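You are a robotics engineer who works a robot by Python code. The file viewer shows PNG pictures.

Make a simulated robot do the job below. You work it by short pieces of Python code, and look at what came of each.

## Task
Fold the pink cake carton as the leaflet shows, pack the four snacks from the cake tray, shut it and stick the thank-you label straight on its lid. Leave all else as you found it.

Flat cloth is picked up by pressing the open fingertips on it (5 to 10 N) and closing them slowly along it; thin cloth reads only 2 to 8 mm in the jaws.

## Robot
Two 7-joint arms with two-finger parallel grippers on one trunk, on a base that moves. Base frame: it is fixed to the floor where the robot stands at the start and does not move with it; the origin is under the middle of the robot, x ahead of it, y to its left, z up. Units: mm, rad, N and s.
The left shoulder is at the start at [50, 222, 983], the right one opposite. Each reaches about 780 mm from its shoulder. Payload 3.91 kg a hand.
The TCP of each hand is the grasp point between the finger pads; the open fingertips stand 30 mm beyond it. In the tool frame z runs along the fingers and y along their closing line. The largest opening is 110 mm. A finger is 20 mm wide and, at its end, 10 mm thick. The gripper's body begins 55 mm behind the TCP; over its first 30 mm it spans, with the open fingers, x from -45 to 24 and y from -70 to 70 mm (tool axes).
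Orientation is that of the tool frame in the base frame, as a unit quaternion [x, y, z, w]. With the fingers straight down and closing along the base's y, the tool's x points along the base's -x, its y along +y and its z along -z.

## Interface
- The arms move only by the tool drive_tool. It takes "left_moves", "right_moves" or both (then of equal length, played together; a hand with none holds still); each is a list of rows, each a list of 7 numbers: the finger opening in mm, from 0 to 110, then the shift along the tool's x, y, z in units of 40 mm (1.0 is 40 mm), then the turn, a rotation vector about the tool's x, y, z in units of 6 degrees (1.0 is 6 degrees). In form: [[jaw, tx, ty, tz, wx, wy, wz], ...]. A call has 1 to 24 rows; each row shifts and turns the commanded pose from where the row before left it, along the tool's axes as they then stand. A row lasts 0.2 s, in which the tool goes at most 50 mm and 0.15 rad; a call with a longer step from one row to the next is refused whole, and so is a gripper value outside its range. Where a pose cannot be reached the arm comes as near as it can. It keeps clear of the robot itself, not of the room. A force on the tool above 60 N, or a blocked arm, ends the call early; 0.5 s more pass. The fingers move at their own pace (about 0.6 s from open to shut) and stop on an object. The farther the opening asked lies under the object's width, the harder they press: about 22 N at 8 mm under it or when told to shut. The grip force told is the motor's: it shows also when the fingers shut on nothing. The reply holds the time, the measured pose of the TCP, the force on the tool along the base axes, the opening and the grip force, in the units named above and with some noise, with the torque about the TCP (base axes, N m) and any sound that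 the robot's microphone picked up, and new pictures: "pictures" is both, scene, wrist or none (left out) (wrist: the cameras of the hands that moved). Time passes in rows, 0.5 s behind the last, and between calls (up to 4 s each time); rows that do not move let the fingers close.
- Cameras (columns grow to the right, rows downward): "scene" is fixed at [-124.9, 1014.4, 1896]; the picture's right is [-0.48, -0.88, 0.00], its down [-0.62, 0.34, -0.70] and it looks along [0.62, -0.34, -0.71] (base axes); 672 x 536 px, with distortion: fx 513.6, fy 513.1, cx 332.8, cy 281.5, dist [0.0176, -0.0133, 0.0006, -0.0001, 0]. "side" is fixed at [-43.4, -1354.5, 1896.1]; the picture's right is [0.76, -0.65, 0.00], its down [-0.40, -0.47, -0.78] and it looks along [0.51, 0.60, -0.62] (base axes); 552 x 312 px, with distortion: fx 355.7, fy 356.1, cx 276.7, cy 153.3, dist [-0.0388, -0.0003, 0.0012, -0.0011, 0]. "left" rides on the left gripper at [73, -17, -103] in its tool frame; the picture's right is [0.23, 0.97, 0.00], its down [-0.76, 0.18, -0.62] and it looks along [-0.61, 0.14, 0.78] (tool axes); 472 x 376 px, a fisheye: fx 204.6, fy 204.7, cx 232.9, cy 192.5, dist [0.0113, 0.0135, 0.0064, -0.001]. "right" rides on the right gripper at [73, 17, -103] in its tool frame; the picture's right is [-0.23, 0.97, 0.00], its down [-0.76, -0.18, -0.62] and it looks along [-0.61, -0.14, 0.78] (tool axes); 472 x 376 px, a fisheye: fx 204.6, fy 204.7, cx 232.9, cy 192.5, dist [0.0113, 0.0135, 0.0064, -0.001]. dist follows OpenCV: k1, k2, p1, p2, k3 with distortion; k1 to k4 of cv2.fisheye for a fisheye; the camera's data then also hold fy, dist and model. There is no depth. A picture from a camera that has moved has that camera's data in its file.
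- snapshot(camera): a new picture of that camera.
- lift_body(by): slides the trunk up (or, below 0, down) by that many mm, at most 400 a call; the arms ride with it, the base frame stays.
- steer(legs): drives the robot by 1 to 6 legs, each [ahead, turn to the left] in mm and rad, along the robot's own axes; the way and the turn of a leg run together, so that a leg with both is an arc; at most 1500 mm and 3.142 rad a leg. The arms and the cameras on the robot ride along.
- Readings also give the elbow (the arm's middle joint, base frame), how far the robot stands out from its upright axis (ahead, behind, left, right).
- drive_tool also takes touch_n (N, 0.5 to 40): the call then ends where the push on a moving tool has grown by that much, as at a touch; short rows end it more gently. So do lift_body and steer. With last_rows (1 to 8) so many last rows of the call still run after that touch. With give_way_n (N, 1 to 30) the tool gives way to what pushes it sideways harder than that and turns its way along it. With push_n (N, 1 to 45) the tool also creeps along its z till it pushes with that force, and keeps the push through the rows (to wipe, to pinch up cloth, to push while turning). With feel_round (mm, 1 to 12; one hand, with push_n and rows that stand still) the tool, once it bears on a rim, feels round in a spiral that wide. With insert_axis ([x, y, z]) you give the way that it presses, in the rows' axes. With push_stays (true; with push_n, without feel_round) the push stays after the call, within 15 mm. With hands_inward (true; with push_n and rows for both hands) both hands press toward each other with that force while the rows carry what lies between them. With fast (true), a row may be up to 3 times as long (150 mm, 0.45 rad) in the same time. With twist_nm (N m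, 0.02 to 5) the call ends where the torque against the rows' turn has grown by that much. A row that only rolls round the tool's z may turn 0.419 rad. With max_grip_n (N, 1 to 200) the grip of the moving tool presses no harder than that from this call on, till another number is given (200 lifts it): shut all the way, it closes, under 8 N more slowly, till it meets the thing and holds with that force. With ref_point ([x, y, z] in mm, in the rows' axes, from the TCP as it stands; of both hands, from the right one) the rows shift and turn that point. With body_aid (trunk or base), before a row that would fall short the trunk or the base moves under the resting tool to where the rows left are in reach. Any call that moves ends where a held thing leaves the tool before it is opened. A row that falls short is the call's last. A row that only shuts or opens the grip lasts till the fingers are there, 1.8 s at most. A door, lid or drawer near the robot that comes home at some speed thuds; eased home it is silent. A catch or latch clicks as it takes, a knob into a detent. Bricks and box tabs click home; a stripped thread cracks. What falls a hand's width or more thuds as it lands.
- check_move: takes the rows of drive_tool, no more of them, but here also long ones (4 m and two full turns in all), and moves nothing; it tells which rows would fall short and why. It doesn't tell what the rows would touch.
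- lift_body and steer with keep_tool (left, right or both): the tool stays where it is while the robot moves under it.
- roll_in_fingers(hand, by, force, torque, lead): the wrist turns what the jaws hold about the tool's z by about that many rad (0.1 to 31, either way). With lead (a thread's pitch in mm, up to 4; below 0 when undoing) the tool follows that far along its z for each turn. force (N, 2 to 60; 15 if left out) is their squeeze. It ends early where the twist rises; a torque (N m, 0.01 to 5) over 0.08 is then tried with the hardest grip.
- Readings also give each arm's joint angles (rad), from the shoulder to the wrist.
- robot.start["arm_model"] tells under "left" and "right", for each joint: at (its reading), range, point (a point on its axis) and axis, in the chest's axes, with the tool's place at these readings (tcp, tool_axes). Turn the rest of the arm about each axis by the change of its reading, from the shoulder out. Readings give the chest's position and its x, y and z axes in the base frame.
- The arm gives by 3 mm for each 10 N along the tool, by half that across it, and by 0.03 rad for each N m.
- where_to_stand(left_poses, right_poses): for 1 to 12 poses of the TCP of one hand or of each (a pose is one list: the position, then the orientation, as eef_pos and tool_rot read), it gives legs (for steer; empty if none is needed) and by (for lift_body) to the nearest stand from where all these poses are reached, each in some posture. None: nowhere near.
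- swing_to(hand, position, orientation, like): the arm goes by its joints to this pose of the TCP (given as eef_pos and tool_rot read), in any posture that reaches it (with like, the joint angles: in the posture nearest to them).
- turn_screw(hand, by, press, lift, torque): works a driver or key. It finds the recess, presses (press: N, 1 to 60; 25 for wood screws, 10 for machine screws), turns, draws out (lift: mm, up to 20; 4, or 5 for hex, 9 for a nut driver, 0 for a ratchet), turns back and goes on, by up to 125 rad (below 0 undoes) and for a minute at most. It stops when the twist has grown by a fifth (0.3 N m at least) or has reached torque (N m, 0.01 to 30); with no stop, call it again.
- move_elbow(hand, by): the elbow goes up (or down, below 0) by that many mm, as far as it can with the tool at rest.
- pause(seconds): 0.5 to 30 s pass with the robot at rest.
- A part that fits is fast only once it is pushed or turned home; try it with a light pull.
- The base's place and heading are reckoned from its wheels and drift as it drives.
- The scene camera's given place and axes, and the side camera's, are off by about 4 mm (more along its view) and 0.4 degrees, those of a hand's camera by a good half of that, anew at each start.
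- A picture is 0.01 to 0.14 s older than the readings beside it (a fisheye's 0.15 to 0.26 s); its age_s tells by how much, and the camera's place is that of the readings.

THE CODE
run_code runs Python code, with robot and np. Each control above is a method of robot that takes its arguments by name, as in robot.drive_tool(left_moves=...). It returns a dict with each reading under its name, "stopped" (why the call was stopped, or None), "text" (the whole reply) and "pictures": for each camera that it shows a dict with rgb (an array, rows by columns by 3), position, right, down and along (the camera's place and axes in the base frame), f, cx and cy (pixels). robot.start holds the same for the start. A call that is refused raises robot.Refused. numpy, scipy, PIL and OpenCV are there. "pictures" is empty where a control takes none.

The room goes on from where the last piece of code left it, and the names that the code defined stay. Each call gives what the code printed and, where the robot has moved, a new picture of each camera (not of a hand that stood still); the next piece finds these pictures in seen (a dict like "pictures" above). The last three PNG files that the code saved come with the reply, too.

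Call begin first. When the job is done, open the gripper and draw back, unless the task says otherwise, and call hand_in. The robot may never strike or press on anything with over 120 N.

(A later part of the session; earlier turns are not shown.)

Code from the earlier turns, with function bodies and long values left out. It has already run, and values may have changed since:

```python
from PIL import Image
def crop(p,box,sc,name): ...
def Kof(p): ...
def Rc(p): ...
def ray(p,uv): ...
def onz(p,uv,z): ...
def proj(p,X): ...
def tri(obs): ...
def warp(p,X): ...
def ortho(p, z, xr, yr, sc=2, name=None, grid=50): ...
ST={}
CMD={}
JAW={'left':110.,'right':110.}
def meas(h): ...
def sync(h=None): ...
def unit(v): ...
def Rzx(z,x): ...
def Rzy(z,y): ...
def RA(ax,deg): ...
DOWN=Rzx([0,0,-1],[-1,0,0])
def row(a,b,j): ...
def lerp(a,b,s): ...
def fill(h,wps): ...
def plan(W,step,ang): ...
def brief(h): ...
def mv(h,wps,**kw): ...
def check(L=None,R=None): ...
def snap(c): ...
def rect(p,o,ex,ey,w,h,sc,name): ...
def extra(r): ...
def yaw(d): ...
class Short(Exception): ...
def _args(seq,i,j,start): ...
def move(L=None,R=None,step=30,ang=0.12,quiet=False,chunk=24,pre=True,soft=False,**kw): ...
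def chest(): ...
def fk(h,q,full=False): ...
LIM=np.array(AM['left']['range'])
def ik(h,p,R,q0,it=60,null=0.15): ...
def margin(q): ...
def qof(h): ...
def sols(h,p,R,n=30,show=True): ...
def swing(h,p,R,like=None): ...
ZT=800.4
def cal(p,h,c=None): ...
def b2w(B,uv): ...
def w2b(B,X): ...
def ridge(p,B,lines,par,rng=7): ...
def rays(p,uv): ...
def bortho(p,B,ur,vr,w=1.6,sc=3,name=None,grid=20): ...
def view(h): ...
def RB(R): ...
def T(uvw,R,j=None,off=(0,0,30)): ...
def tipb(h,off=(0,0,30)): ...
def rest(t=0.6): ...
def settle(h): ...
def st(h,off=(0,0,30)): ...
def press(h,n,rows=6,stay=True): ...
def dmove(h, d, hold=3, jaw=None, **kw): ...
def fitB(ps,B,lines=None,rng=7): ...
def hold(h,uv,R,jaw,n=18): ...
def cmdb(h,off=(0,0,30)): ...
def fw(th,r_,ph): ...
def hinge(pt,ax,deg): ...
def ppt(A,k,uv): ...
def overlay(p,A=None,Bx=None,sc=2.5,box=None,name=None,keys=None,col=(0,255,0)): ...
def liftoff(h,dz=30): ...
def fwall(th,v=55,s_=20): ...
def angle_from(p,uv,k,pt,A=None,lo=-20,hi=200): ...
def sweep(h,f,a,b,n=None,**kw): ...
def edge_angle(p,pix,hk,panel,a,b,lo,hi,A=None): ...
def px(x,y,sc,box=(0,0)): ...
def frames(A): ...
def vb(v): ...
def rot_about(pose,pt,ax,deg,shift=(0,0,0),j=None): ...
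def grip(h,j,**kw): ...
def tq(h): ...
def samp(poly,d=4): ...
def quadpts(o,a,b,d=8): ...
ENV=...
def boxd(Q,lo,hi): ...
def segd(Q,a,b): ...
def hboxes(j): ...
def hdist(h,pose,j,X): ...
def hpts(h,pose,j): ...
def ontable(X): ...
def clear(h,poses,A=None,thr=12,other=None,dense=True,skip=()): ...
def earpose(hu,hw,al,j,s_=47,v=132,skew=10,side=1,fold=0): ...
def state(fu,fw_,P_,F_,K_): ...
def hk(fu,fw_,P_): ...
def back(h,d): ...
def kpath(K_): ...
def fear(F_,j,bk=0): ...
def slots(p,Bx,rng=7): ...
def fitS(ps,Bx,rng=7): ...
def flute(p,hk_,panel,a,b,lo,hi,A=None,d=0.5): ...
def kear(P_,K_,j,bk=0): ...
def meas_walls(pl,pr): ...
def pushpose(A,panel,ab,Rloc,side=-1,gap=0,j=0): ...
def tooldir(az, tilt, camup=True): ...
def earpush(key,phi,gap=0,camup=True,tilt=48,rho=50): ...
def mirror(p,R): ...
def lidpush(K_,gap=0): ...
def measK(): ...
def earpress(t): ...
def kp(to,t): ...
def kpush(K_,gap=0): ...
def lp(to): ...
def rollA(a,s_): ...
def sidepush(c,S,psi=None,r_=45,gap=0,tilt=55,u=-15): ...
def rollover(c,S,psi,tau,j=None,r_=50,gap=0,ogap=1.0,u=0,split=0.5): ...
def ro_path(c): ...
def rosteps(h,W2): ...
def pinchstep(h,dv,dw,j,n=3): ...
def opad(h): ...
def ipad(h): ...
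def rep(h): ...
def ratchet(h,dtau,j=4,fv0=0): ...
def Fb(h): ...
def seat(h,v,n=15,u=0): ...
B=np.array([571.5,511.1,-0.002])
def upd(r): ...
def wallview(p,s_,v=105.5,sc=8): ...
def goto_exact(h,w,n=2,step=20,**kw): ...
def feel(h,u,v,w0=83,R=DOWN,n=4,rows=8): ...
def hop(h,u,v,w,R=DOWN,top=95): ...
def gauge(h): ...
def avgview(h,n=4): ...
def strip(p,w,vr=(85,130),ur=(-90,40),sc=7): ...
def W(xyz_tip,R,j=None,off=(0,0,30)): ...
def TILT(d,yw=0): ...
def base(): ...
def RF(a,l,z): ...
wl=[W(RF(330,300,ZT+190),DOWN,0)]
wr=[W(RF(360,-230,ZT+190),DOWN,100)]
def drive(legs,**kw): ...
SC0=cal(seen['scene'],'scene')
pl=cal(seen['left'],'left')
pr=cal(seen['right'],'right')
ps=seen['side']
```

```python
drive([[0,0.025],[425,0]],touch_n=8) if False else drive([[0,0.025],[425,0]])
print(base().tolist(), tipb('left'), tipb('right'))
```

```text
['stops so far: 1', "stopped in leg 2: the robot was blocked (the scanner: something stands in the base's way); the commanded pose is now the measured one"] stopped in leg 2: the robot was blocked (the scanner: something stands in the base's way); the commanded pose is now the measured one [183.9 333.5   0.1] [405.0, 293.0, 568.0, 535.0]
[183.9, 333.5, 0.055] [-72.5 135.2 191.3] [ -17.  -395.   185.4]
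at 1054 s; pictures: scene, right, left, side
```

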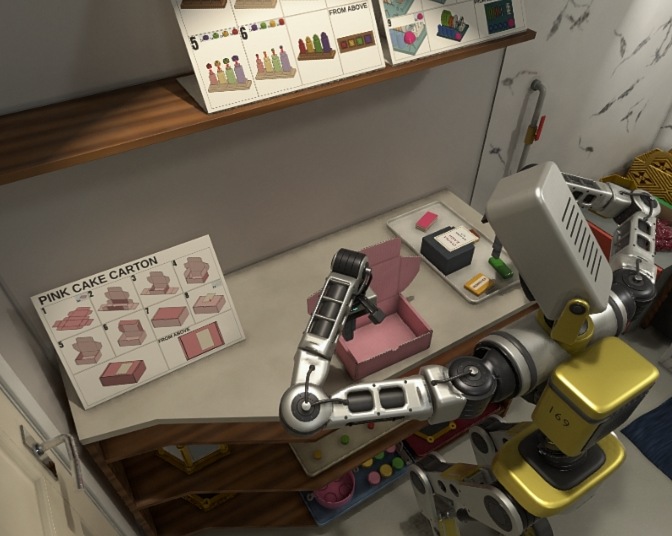

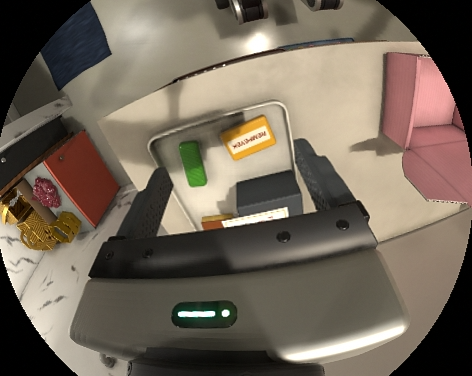

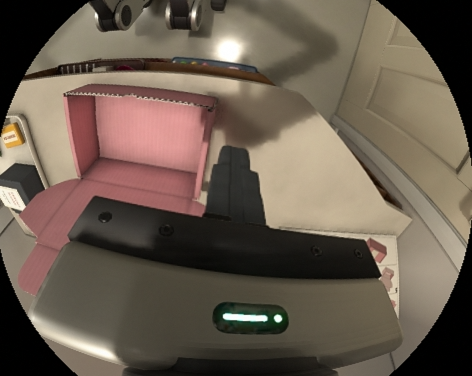

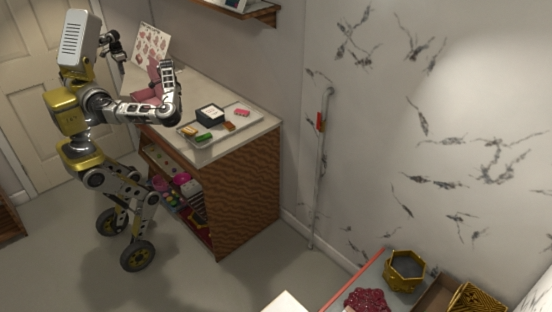

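```python
drive([[0,0.45]],keep_tool='right')
print(base().tolist(), tipb('left'), tipb('right'), qof('right').round(2).tolist())
print(fk('right',qof('right'),True)[2].round(0).tolist())
```

```text
['stops so far: 1'] None [186.1 331.    0.5] [378.0, 293.0, 568.0, 581.0]
[186.1, 331.0, 0.498] [-241.9  240.1  191.4] [ -17.2 -394.8  186.3] [1.66, 1.81, -1.14, 2.4, -1.19, 1.92, -1.99]
[[304.0, 216.0, 1098.0], [335.0, 160.0, 1098.0], [358.0, 73.0, 1096.0], [428.0, -124.0, 1101.0], [480.0, -54.0, 1140.0], [555.0, 114.0, 1207.0], [555.0, 114.0, 1152.0]]
at 1058 s; pictures: scene, left, side
```

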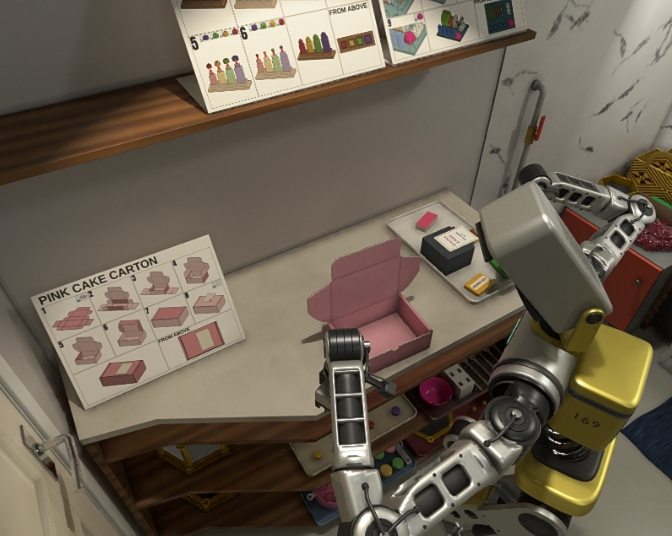

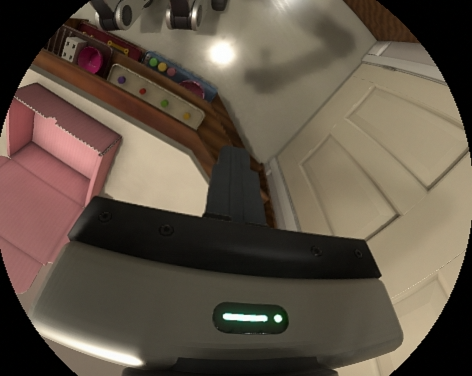

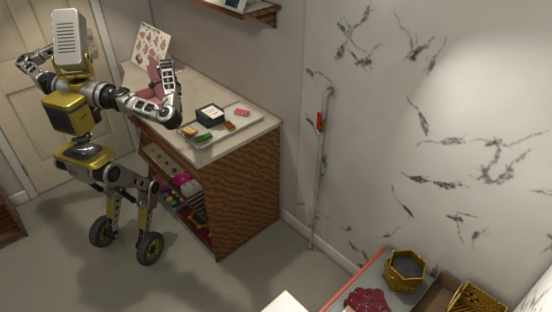

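```python
S=[]
for w in [W([640,70,ZT+90],DOWN,110),W([800,0,ZT+120],DOWN,110),W([930,110,ZT+130],TILT(25),110)]:
    mv('right',[w],quiet=True); S.append(avgview('right',2)); print(qof('right').round(2).tolist())
for n,p in zip('abc',S): crop(p,(0,0,472,260),3,n+'.png')
```

```text
>> ['stops so far: 1']
[1.46, 1.84, -1.4, 2.13, -1.51, 1.6, -2.35]
  >> ['stops so far: 1']
[1.47, 1.44, -1.28, 1.26, -1.64, 1.75, -2.83]
  >> ['stops so far: 1']
[1.44, 1.17, -1.25, 1.19, -1.9, 1.35, -2.63]
at 1065 s; pictures: scene, right, side, a.png, b.png, c.png
```

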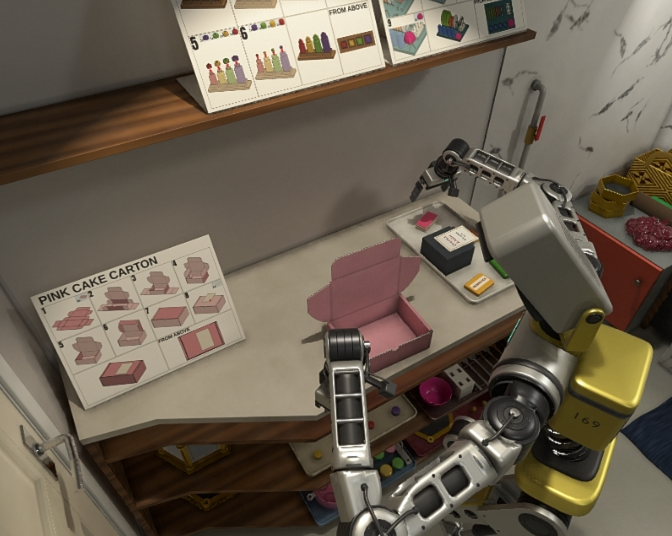

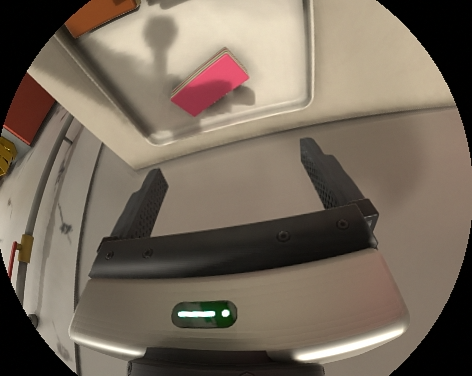

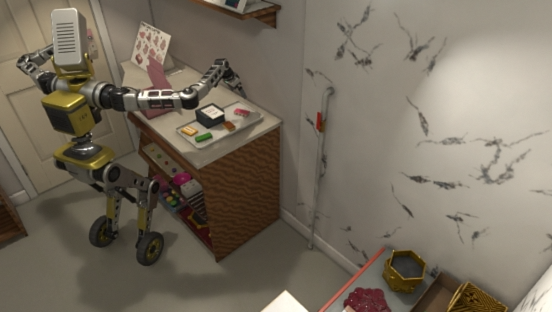

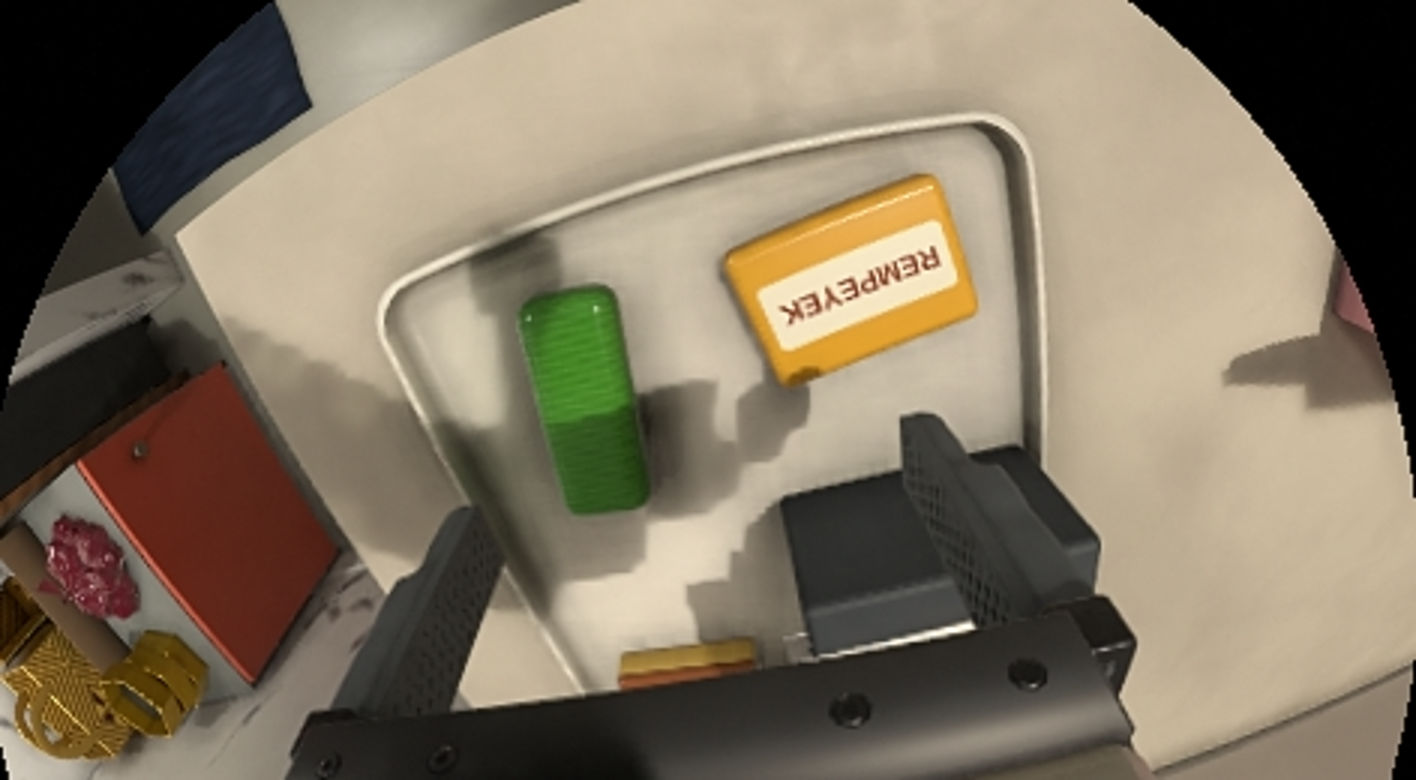

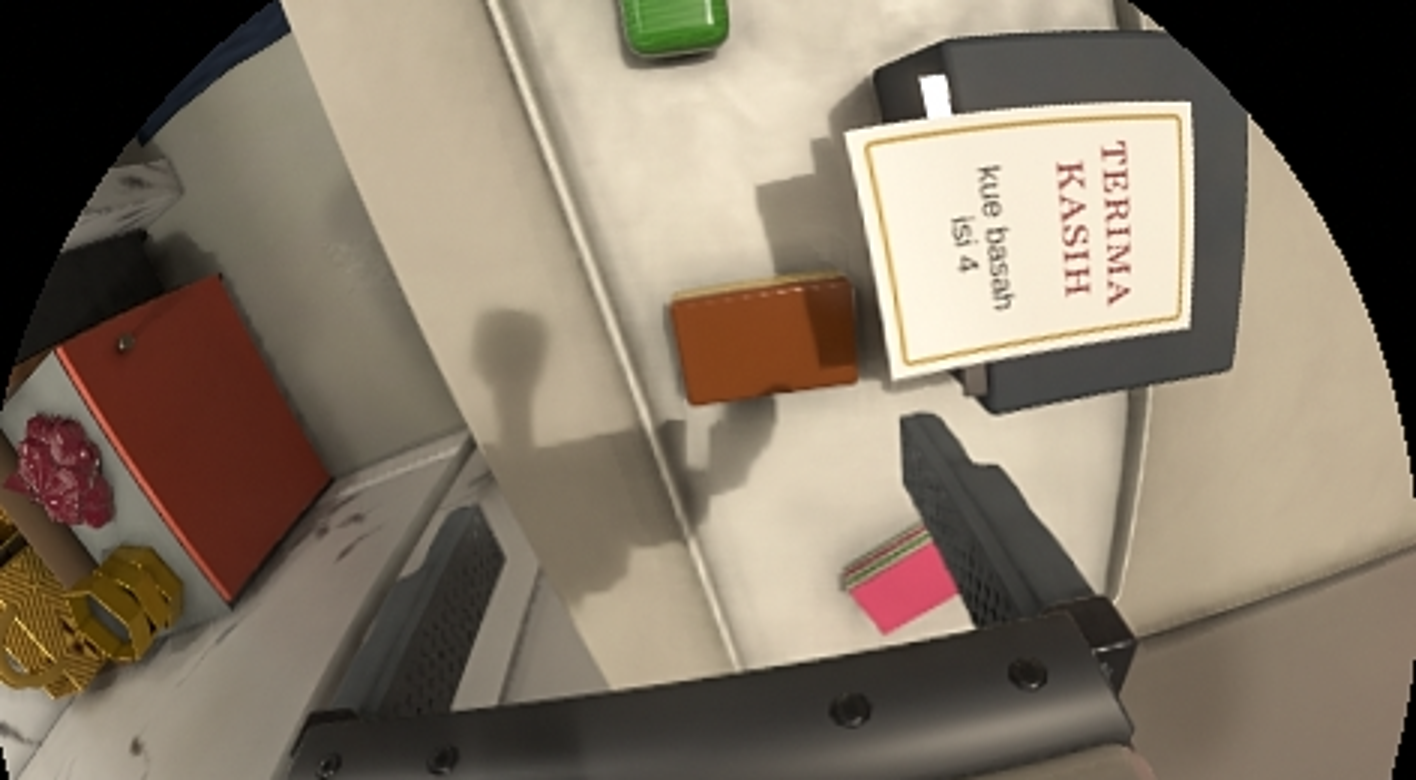

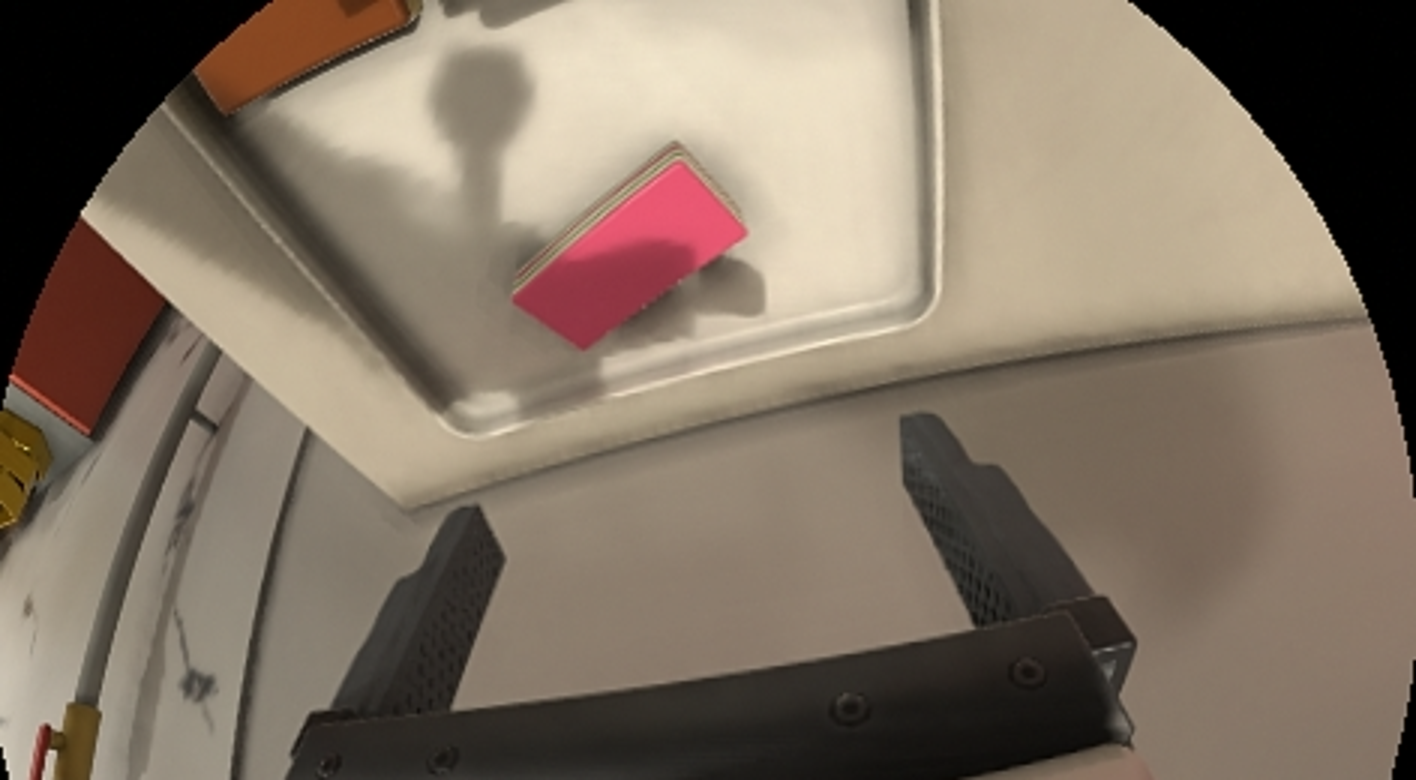

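```python
def extra(r):
    keys=('time:','left_','right_','trunk travel','robot x','stands out','chest ','left joints allow','right joints allow','stops so far')
    return [l for l in r['text'].split('\n') if l.strip() and not l.startswith(keys)]
def c3(x,y,sc=3,o=(0,0)): return ((x+0.5)/sc-0.5+o[0],(y+0.5)/sc-0.5+o[1])
print('brown',tri([(S[1],c3(690,404)),(S[2],c3(228,115))]),tri([(S[1],c3(857,382)),(S[2],c3(407,25))]))
print('pink',tri([(S[1],c3(884,634)),(S[2],c3(584,350))]),tri([(S[1],c3(847,590)),(S[2],c3(513,298))]))
print('green',tri([(S[0],c3(610,513)),(S[1],c3(678,52))]))
print('block top front',tri([(S[0],c3(803,613)),(S[1],c3(943,42))]),'bottom',tri([(S[0],c3(781,497)),(S[1],c3(874,70))]))
print('plate',tri([(S[0],c3(784,638)),(S[1],c3(921,76))]))
a=ortho(S[0],ZT+22,(560,700),(-20,220),sc=5,grid=10,name='a.png')
b=ortho(S[1],ZT+22,(740,850),(-40,100),sc=5,grid=10); c=ortho(S[2],ZT+26,(870,980),(20,160),sc=5,grid=10)
Image.fromarray(np.hstack([b,c])).save('b.png')
ortho(S[1],ZT+66,(680,850),(20,220),sc=5,grid=10,name='c.png')
```

```text
brown (array([818.5,  -6.4, 820.7]), [0.1, 0.1]) (array([821.8,  62.4, 823.9]), [0.3, 0.3])
pink (array([966.6,  66.2, 824. ]), [0.5, 0.5]) (array([933. ,  48.5, 820.7]), [0.6, 0.6])
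green (array([683.4,  22.1, 818.3]), [0.4, 0.4])
block top front (array([700.5,  91.2, 878.2]), [0.3, 0.3]) bottom (array([700.2,  91.6, 805.3]), [0.2, 0.2])
plate (array([709.8,  83.3, 878.8]), [0.1, 0.1])
at 1065 s; pictures: a.png, b.png, c.png
```

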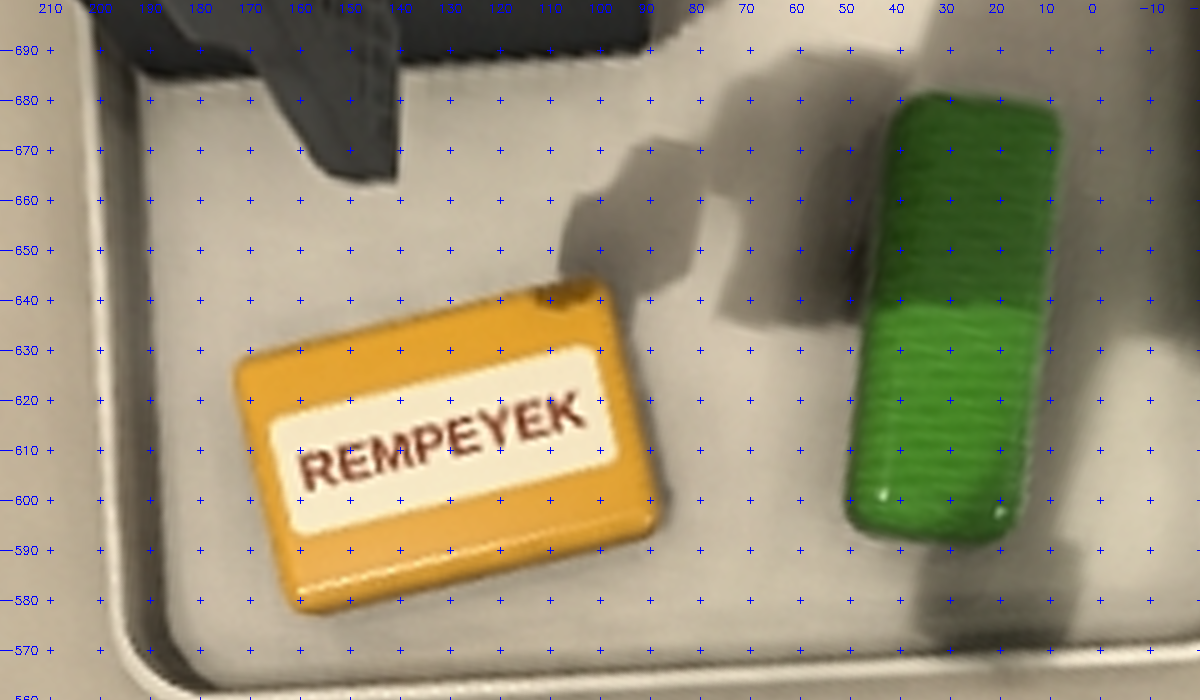

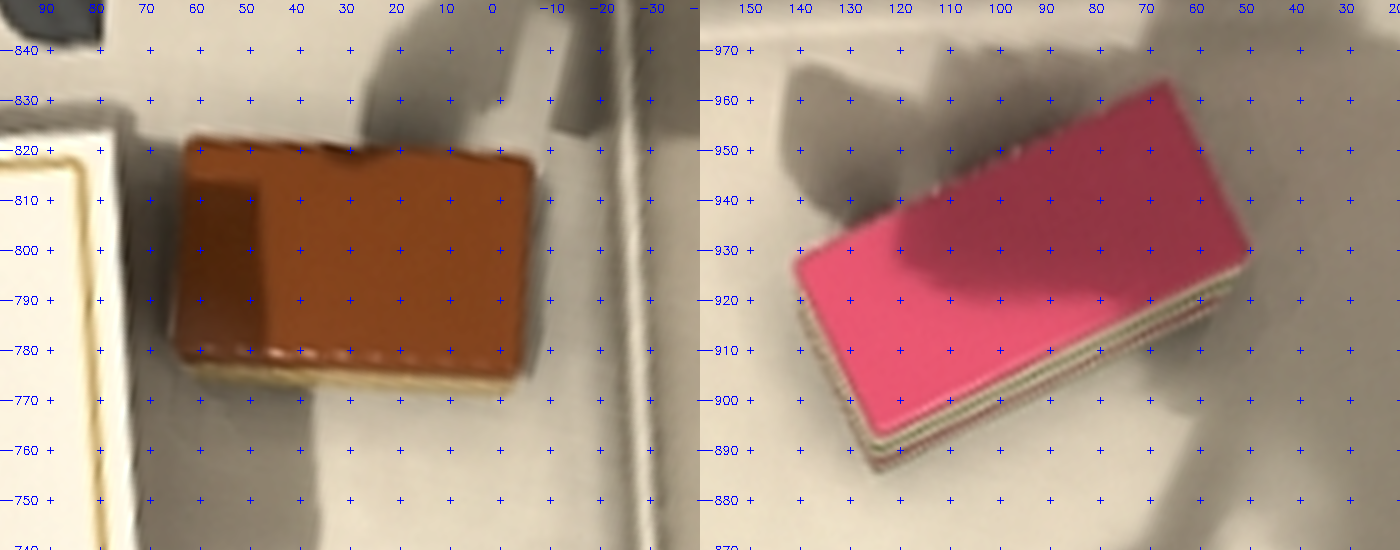

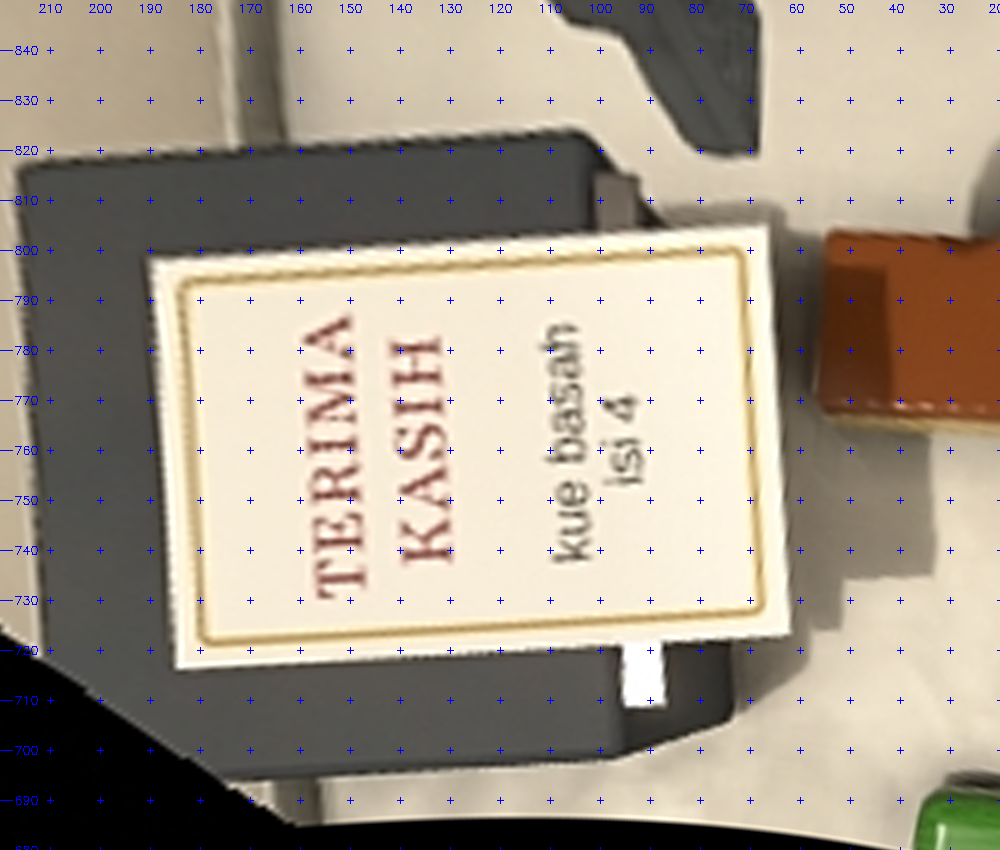

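```python
print({k:(v.min(0).round(0).tolist(),v.max(0).round(0).tolist(),len(v)) for k,v in ENV.items()})
def boxcloud(c,half,yw,z0,z1,d=6):
    xs=np.linspace(-half[0],half[0],int(2*half[0]/d)+2);ys=np.linspace(-half[1],half[1],int(2*half[1]/d)+2);zs=np.linspace(z0,z1,int((z1-z0)/d)+2)
    g=np.stack(np.meshgrid(xs,ys,zs,indexing='ij'),-1).reshape(-1,3)
    m=(abs(g[:,0])>half[0]-1e-6)|(abs(g[:,1])>half[1]-1e-6)|(g[:,2]>z1-1e-6)
    return g[m]@yaw(yw).T+[c[0],c[1],0]
ortho(S[1],879,(680,850),(20,220),sc=5,grid=10,name='b.png')
ENV['disp']=boxcloud((757,146),(60,54),3,805,879)
ENV['label']=boxcloud((758.5,117),(38,58),3,879.5,880.5,4)
w=[W([800,110,ZT+150],DOWN,100),W([600,200,ZT+150],DOWN,100),T([-10,-150,130],DOWN,100),T([0,0,100],DOWN,60)]
clear('right',w,other=True); mv('right',w,quiet=True); pb=avgview('right',2); print(qof('right').round(2).tolist())
bortho(pb,B,(-90,90),(-130,130),w=3.0,sc=5,name='a.png',grid=10)
```

```text
{'leaflet': ([735.0, 814.0, 800.0], [1166.0, 1242.0, 1068.0], 3520), 'disp': ([695.0, 50.0, 800.0], [828.0, 202.0, 872.0], 703), 'tray': ([565.0, -40.0, 815.0], [1015.0, 220.0, 815.0], 1824)}
right clear: ok
[1.49, 0.33, -1.38, 1.67, -1.64, 1.74, -1.31]
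at 1070 s; pictures: scene, right, side, b.png, a.png
```

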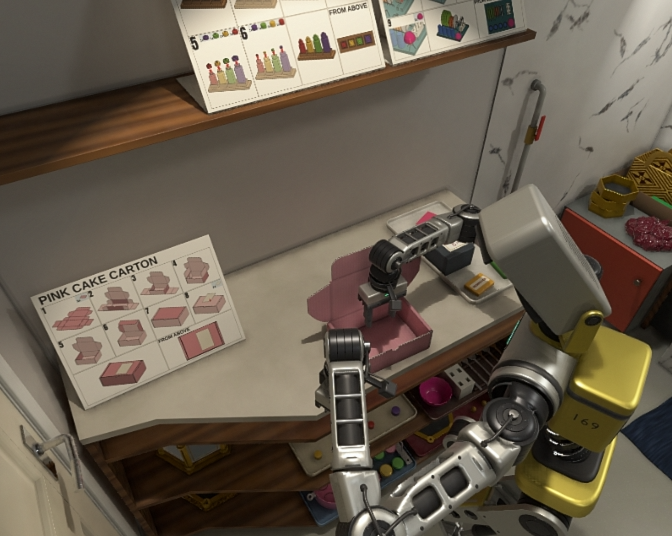

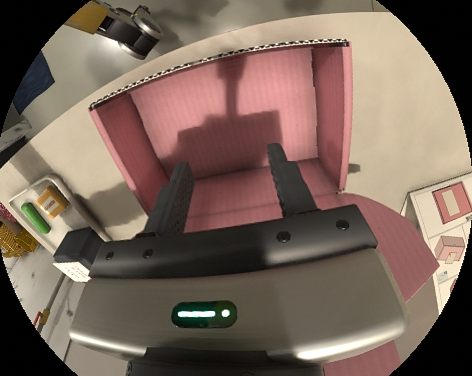

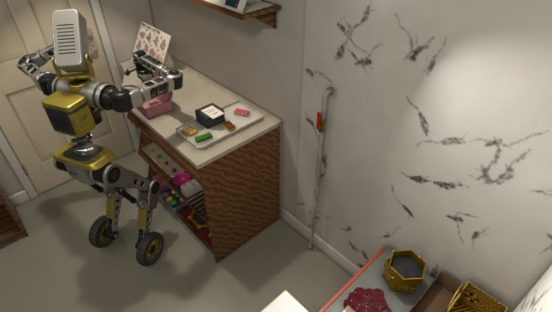

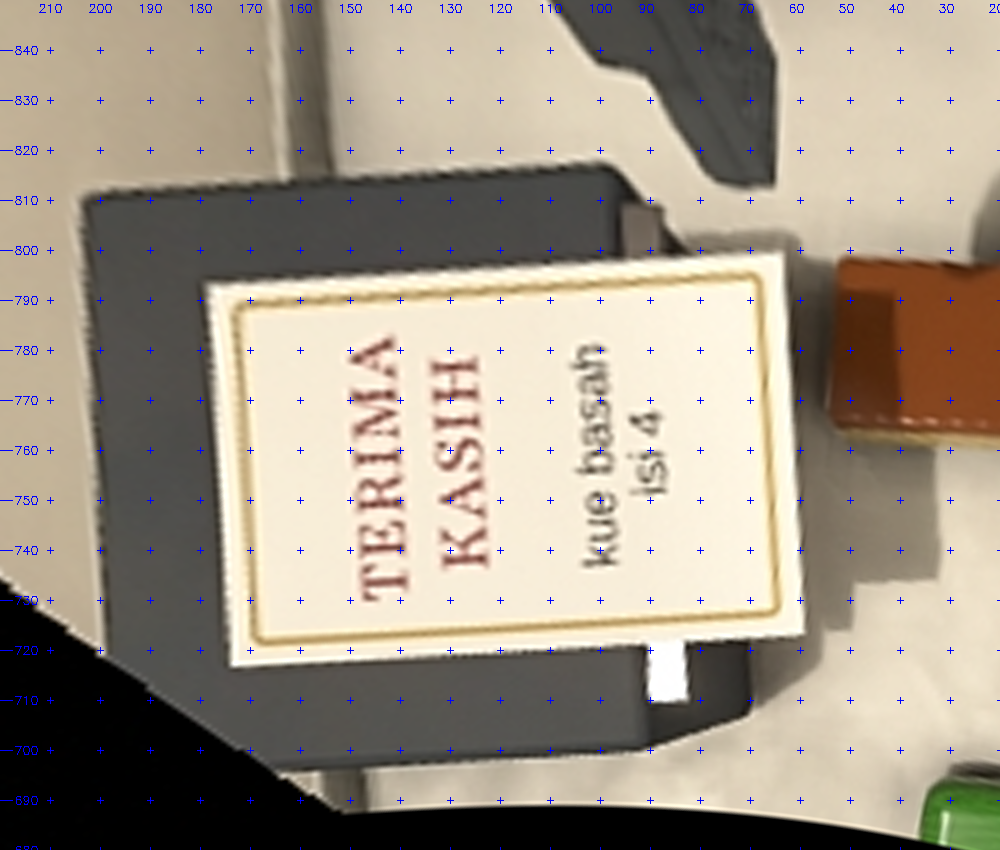

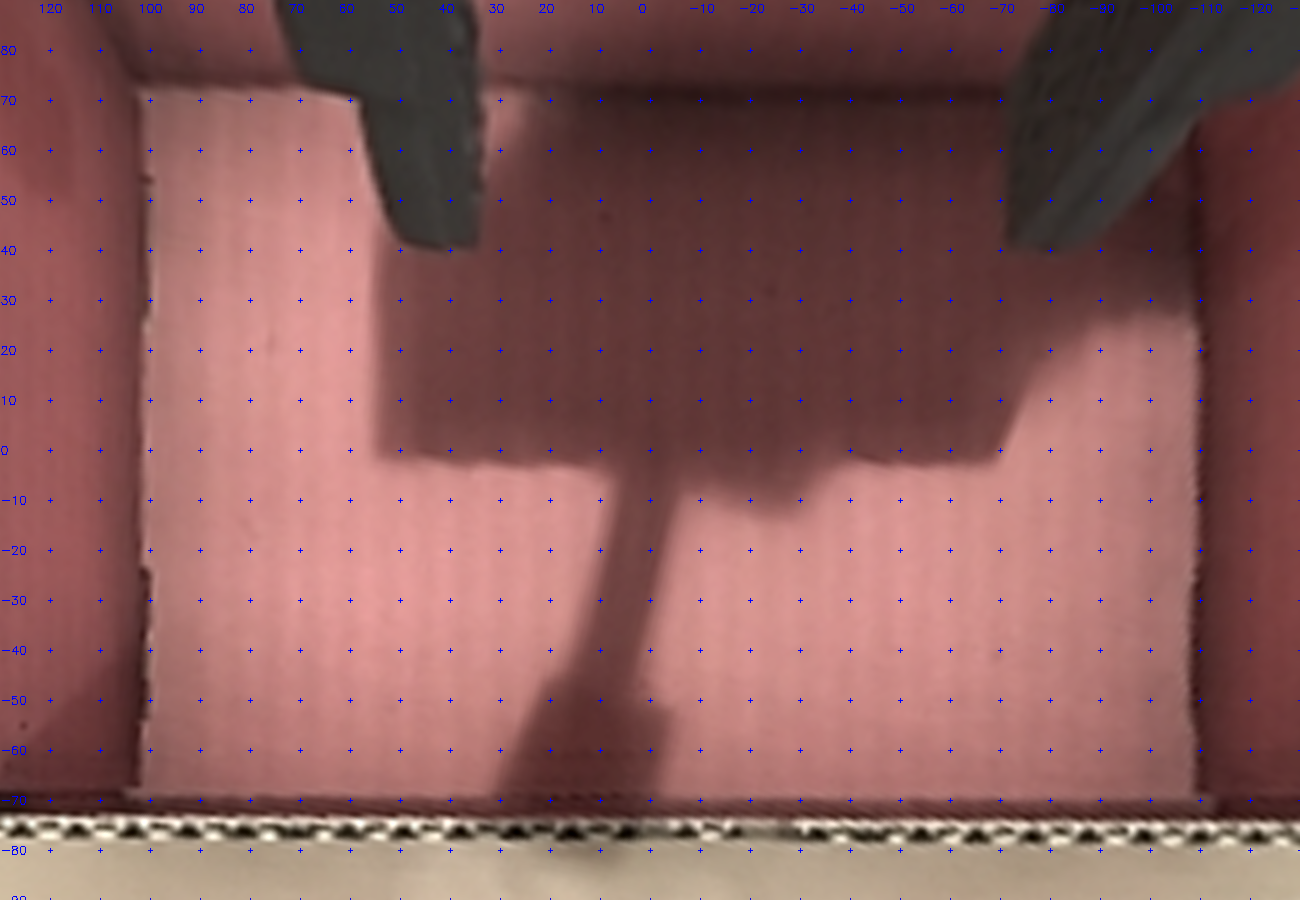

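```python
B=np.array([572.8,507.4,-0.008])
ENV['label']=boxcloud((758.5,118),(39,58),3,879.5,880.5,4)
def lift(by,**kw):
    r=upd(robot.lift_body(by=by,**kw)); sync('left'); sync('right'); print(extra(r),r['stopped'],ST['chest position']); return r
lift(80,keep_tool='right')
ZF=804.5
Rp=TILT(20,12.7); cp=np.array([611,131.])
w=[T([-10,-150,130],DOWN,90),W([*cp,ZT+130],Rp,90),W([*cp,ZT+45],Rp,90)]
clear('right',w+[W([*cp,ZF+5.5],Rp,88)],other=True); mv('right',w,quiet=True); goto_exact('right',w[-1])
def tipw(h): p,R=meas(h); return p+R[:,2]*30
print(tipw('right'),qof('right').round(2).tolist())
pv=avgview('right',2); ortho(pv,ZT+21,(560,680),(60,220),sc=6,grid=10,name='a.png')
```

```text
[] None [185.2, 332.0, 1171.0]
right clear: f+-tray -5.0 @3 | f--tray -2.6 @3 | f+-table 6.2 @3 | f--table 6.2 @3
Traceback (most recent call last):
  File "code118", line 9, in <module>
    clear('right',w+[W([*cp,ZF+5.5],Rp,88)],other=True); mv('right',w,quiet=True); goto_exact('right',w[-1])
                                                         ~~^^^^^^^^^^^^^^^^^^^^^^
  File "code6", line 75, in mv
    def mv(h,wps,**kw): return move(**{h[0].upper():wps},**kw)
                               ~~~~^^^^^^^^^^^^^^^^^^^^^^^^^^^
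  File "code12", line 17, in move
    if 'every row is in reach' not in c: raise Short('precheck: '+c)
                                         ^^^^^^^^^^^^^^^^^^^^^^^^^^^
Short: precheck: right hand would fall short: row 12, 13, 14 (row 12: joint 4 at its end (1 is at the shoulder); short by 20.0 mm and 0.035 rad; another posture of the arm reaches the last pose; with body_aid the robot looks for a place from which the rows are in reach)
at 1072 s; pictures: scene, left, side
```

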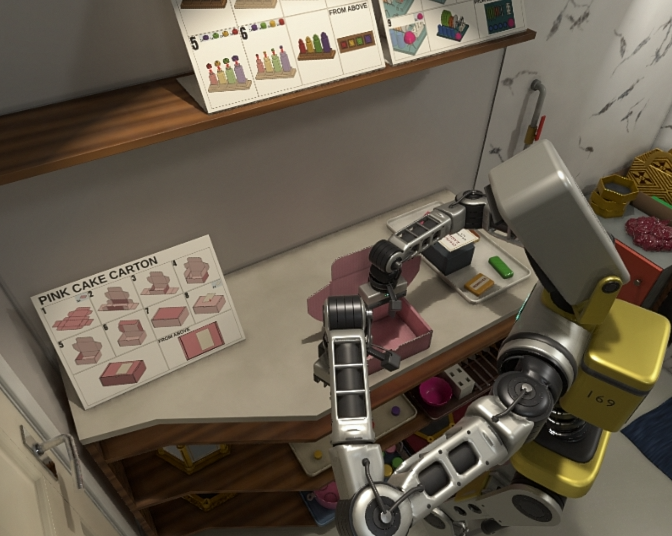

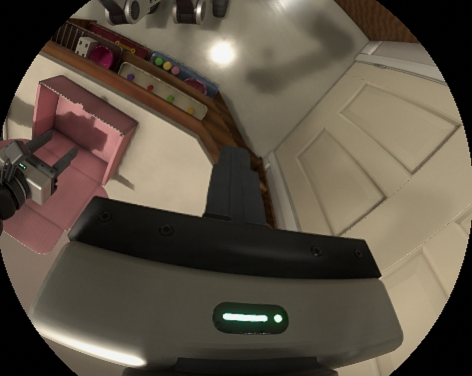

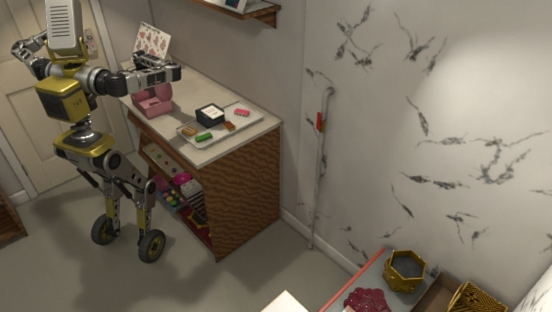

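```python
tc=np.array([779.,92.]); 
g=boxcloud(tc,(214,115),2.6,806,815,5); lx=(g[:,:2]-tc)@yaw(2.6)[:2,:2]
ENV['tray']=g[(abs(lx[:,0])>213.9)|(abs(lx[:,1])>114.9)]
def tipw(h): p,R=meas(h); return p+R[:,2]*30
lift(55,keep_tool='right')
w=[T([0,-150,110],DOWN,90),W([615,270,ZT+100],TILT(10),90),W([*cp,ZT+45],Rp,90)]
clear('right',w+[W([*cp,ZF+5.5],Rp,88)],other=True); mv('right',w,quiet=True); goto_exact('right',w[-1])
print(tipw('right'),qof('right').round(2).tolist())
pv=avgview('right',2); ortho(pv,ZT+21,(560,680),(60,220),sc=6,grid=10,name='a.png')
```

```text
[] None [184.0, 331.8, 1224.6]
right clear: f+-table 6.2 @3 | f--table 6.2 @3
[610.5 131.9 844.4] [0.97, 1.66, -1.79, 2.32, -2.58, 0.85, -1.76]
at 1081 s; pictures: scene, right, left, side, a.png
```

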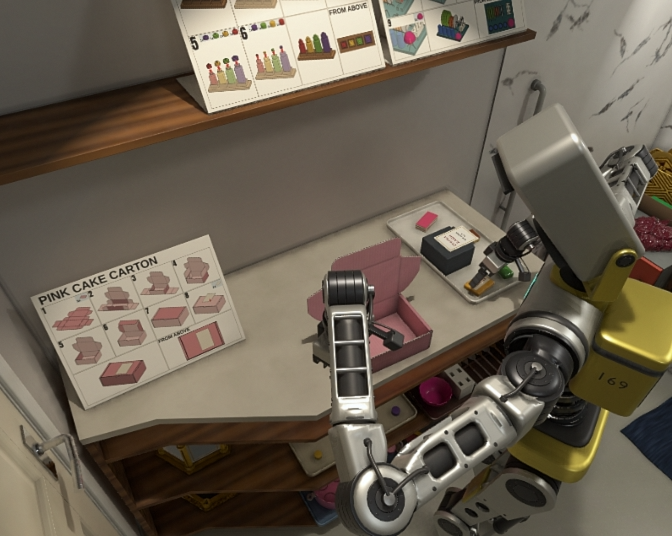

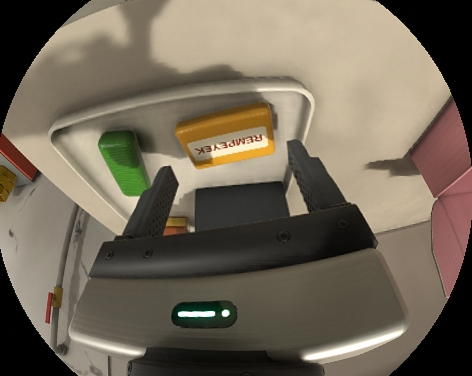

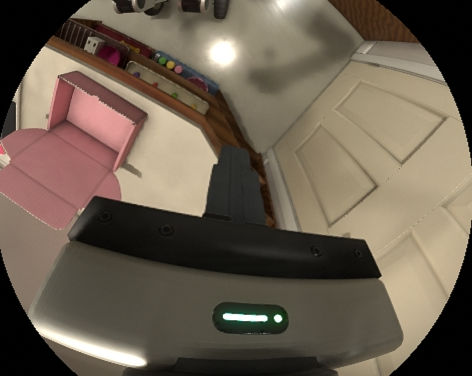

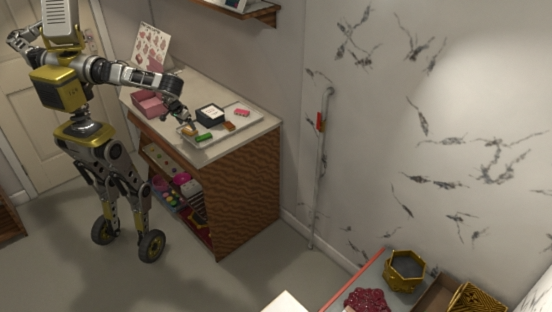

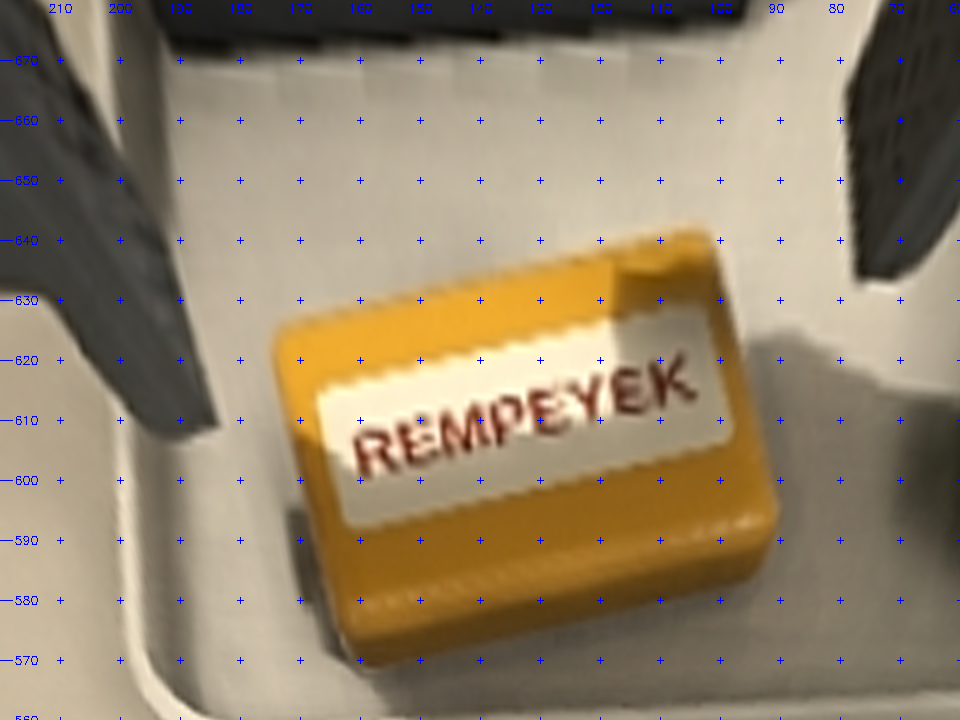

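```python
def pick(c,R,j,z,n=6,up=25):
    goto_exact('right',W([*c,ZT+30],R,j))
    r=mv('right',[W([*c,z],R,j)],step=4,touch_n=2,soft=True,quiet=True); rest(0.5)
    print('down',tipw('right'),r['stopped'],ST['right_force'])
    if r['stopped']: raise Short('touch')
    r=mv('right',[(None,None,0)]*8,quiet=True,pre=False,soft=True,max_grip_n=n); rest(0.5)
    print('grip',tipw('right'),r['stopped'],ST['right_opening'],ST['right_grip_force'])
    z0=tipw('right')[2]
    p,Rr=CMD['right']; mv('right',[(p+[0,0,up],Rr,0)],step=8,quiet=True); rest(0.5)
    print('up',tipw('right'),ST['right_opening'],ST['right_grip_force'])
    return z0-ZF
cp=np.array([611,132.3])
hz=pick(cp,Rp,88,ZF+5.5)
```

```text
down [610.1 130.9 809. ] None [-0.2, 0.4, 0.6]
grip [610.1 130.9 809. ] None 79.8 5.9
up [610.  131.8 834. ] 79.8 5.6
at 1091 s; pictures: scene, right, side
```

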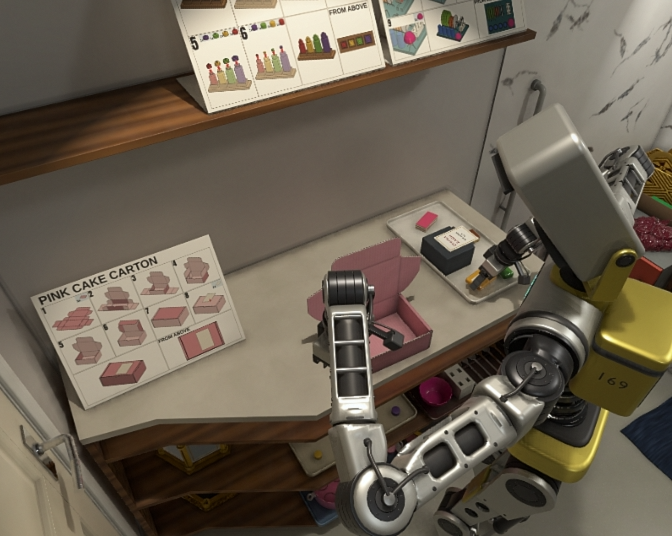

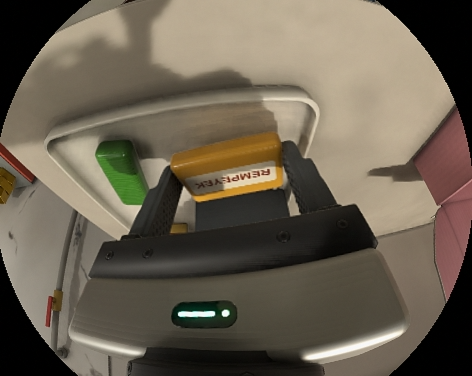

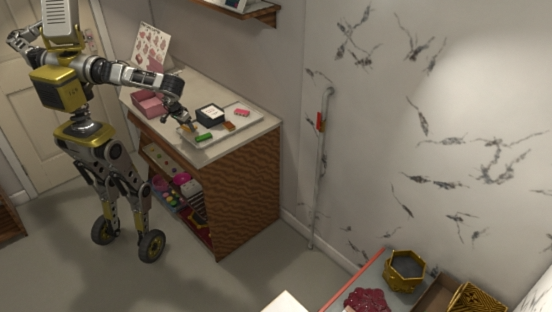

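```python
def place(uv,R,hz,jopen,w_above=30):
    goto_exact('right',T([*uv,w_above],R,0),step=12)
    mv('right',[T([*uv,3+hz+4],R,0)],step=6,quiet=True); rest(0.5)
    e=np.array(uv)-tipb('right')[:2]; print('err',e)
    sync('right')
    r=mv('right',[T([*uv,3+hz-2.0],R,0)],step=1,touch_n=1.5,soft=True,quiet=True); rest(0.5)
    print('set',tipb('right'),r['stopped'] and r['stopped'][:60],Fb('right'))
    for k in range(3):
        r=mv('right',[(None,None,jopen)]*4,quiet=True,pre=False,soft=True)
        if not r['stopped']: break
    st('right')
w=[W([*cp,ZT+55],Rp,0),W([612,270,ZT+105],TILT(16),0),T([0,-150,110],TILT(16),0),T([5,0,110],TILT(20),0),T([25,0,60],TILT(20),0),T([41,0,30],TILT(20),0)]
JAW['right']=80;clear('right',[(a,b,80) for a,b,_ in w]+[T([41,0,7.5],TILT(20),88)],other=True);JAW['right']=0
mv('right',w[:-1],quiet=True,step=15,ang=0.08)
print(ST['right_opening'],tipb('right'),qof('right').round(2).tolist())
```

```text
right clear: f+-base 3.5 @6 | f--base 3.5 @6 | f+-table 4.1 @6 | f--table 4.1 @6
79.8 [23.1 -2.2 59.6] [1.19, 0.28, -1.66, 1.66, -2.28, 1.55, -1.18]
at 1098 s; pictures: scene, right, side
```

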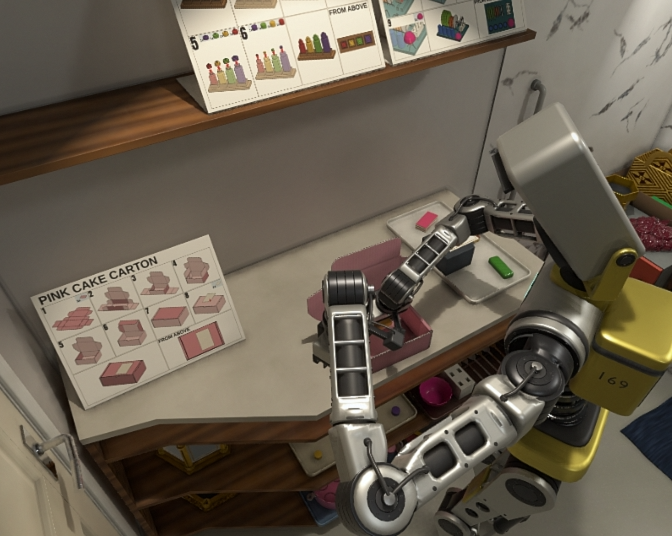

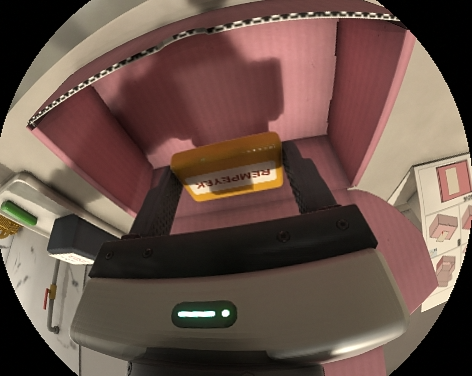

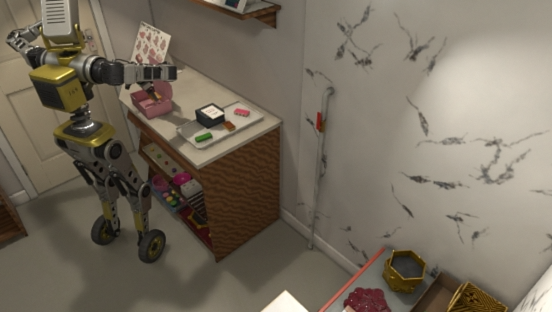

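```python
place((40,0),TILT(20),hz,90)
mv('right',[T([30,0,45],TILT(20),90),T([0,0,110],TILT(10),60)],quiet=True,step=15)
pv=avgview('right',2); bortho(pv,B,(-90,90),(-130,130),w=19,sc=4,name='a.png',grid=10)
```

```text
err [-0.3  0.4]
set [38.9 -0.2  6.7] stopped in row 5 (right hand): the force on the tool changed [ 0.2  0.2 -0.3]
r tip [39.  -0.3  6.7] F [-0.1 -0.1  0.3] open 89.5 grip 0.3
at 1110 s; pictures: scene, right, side, a.png
```

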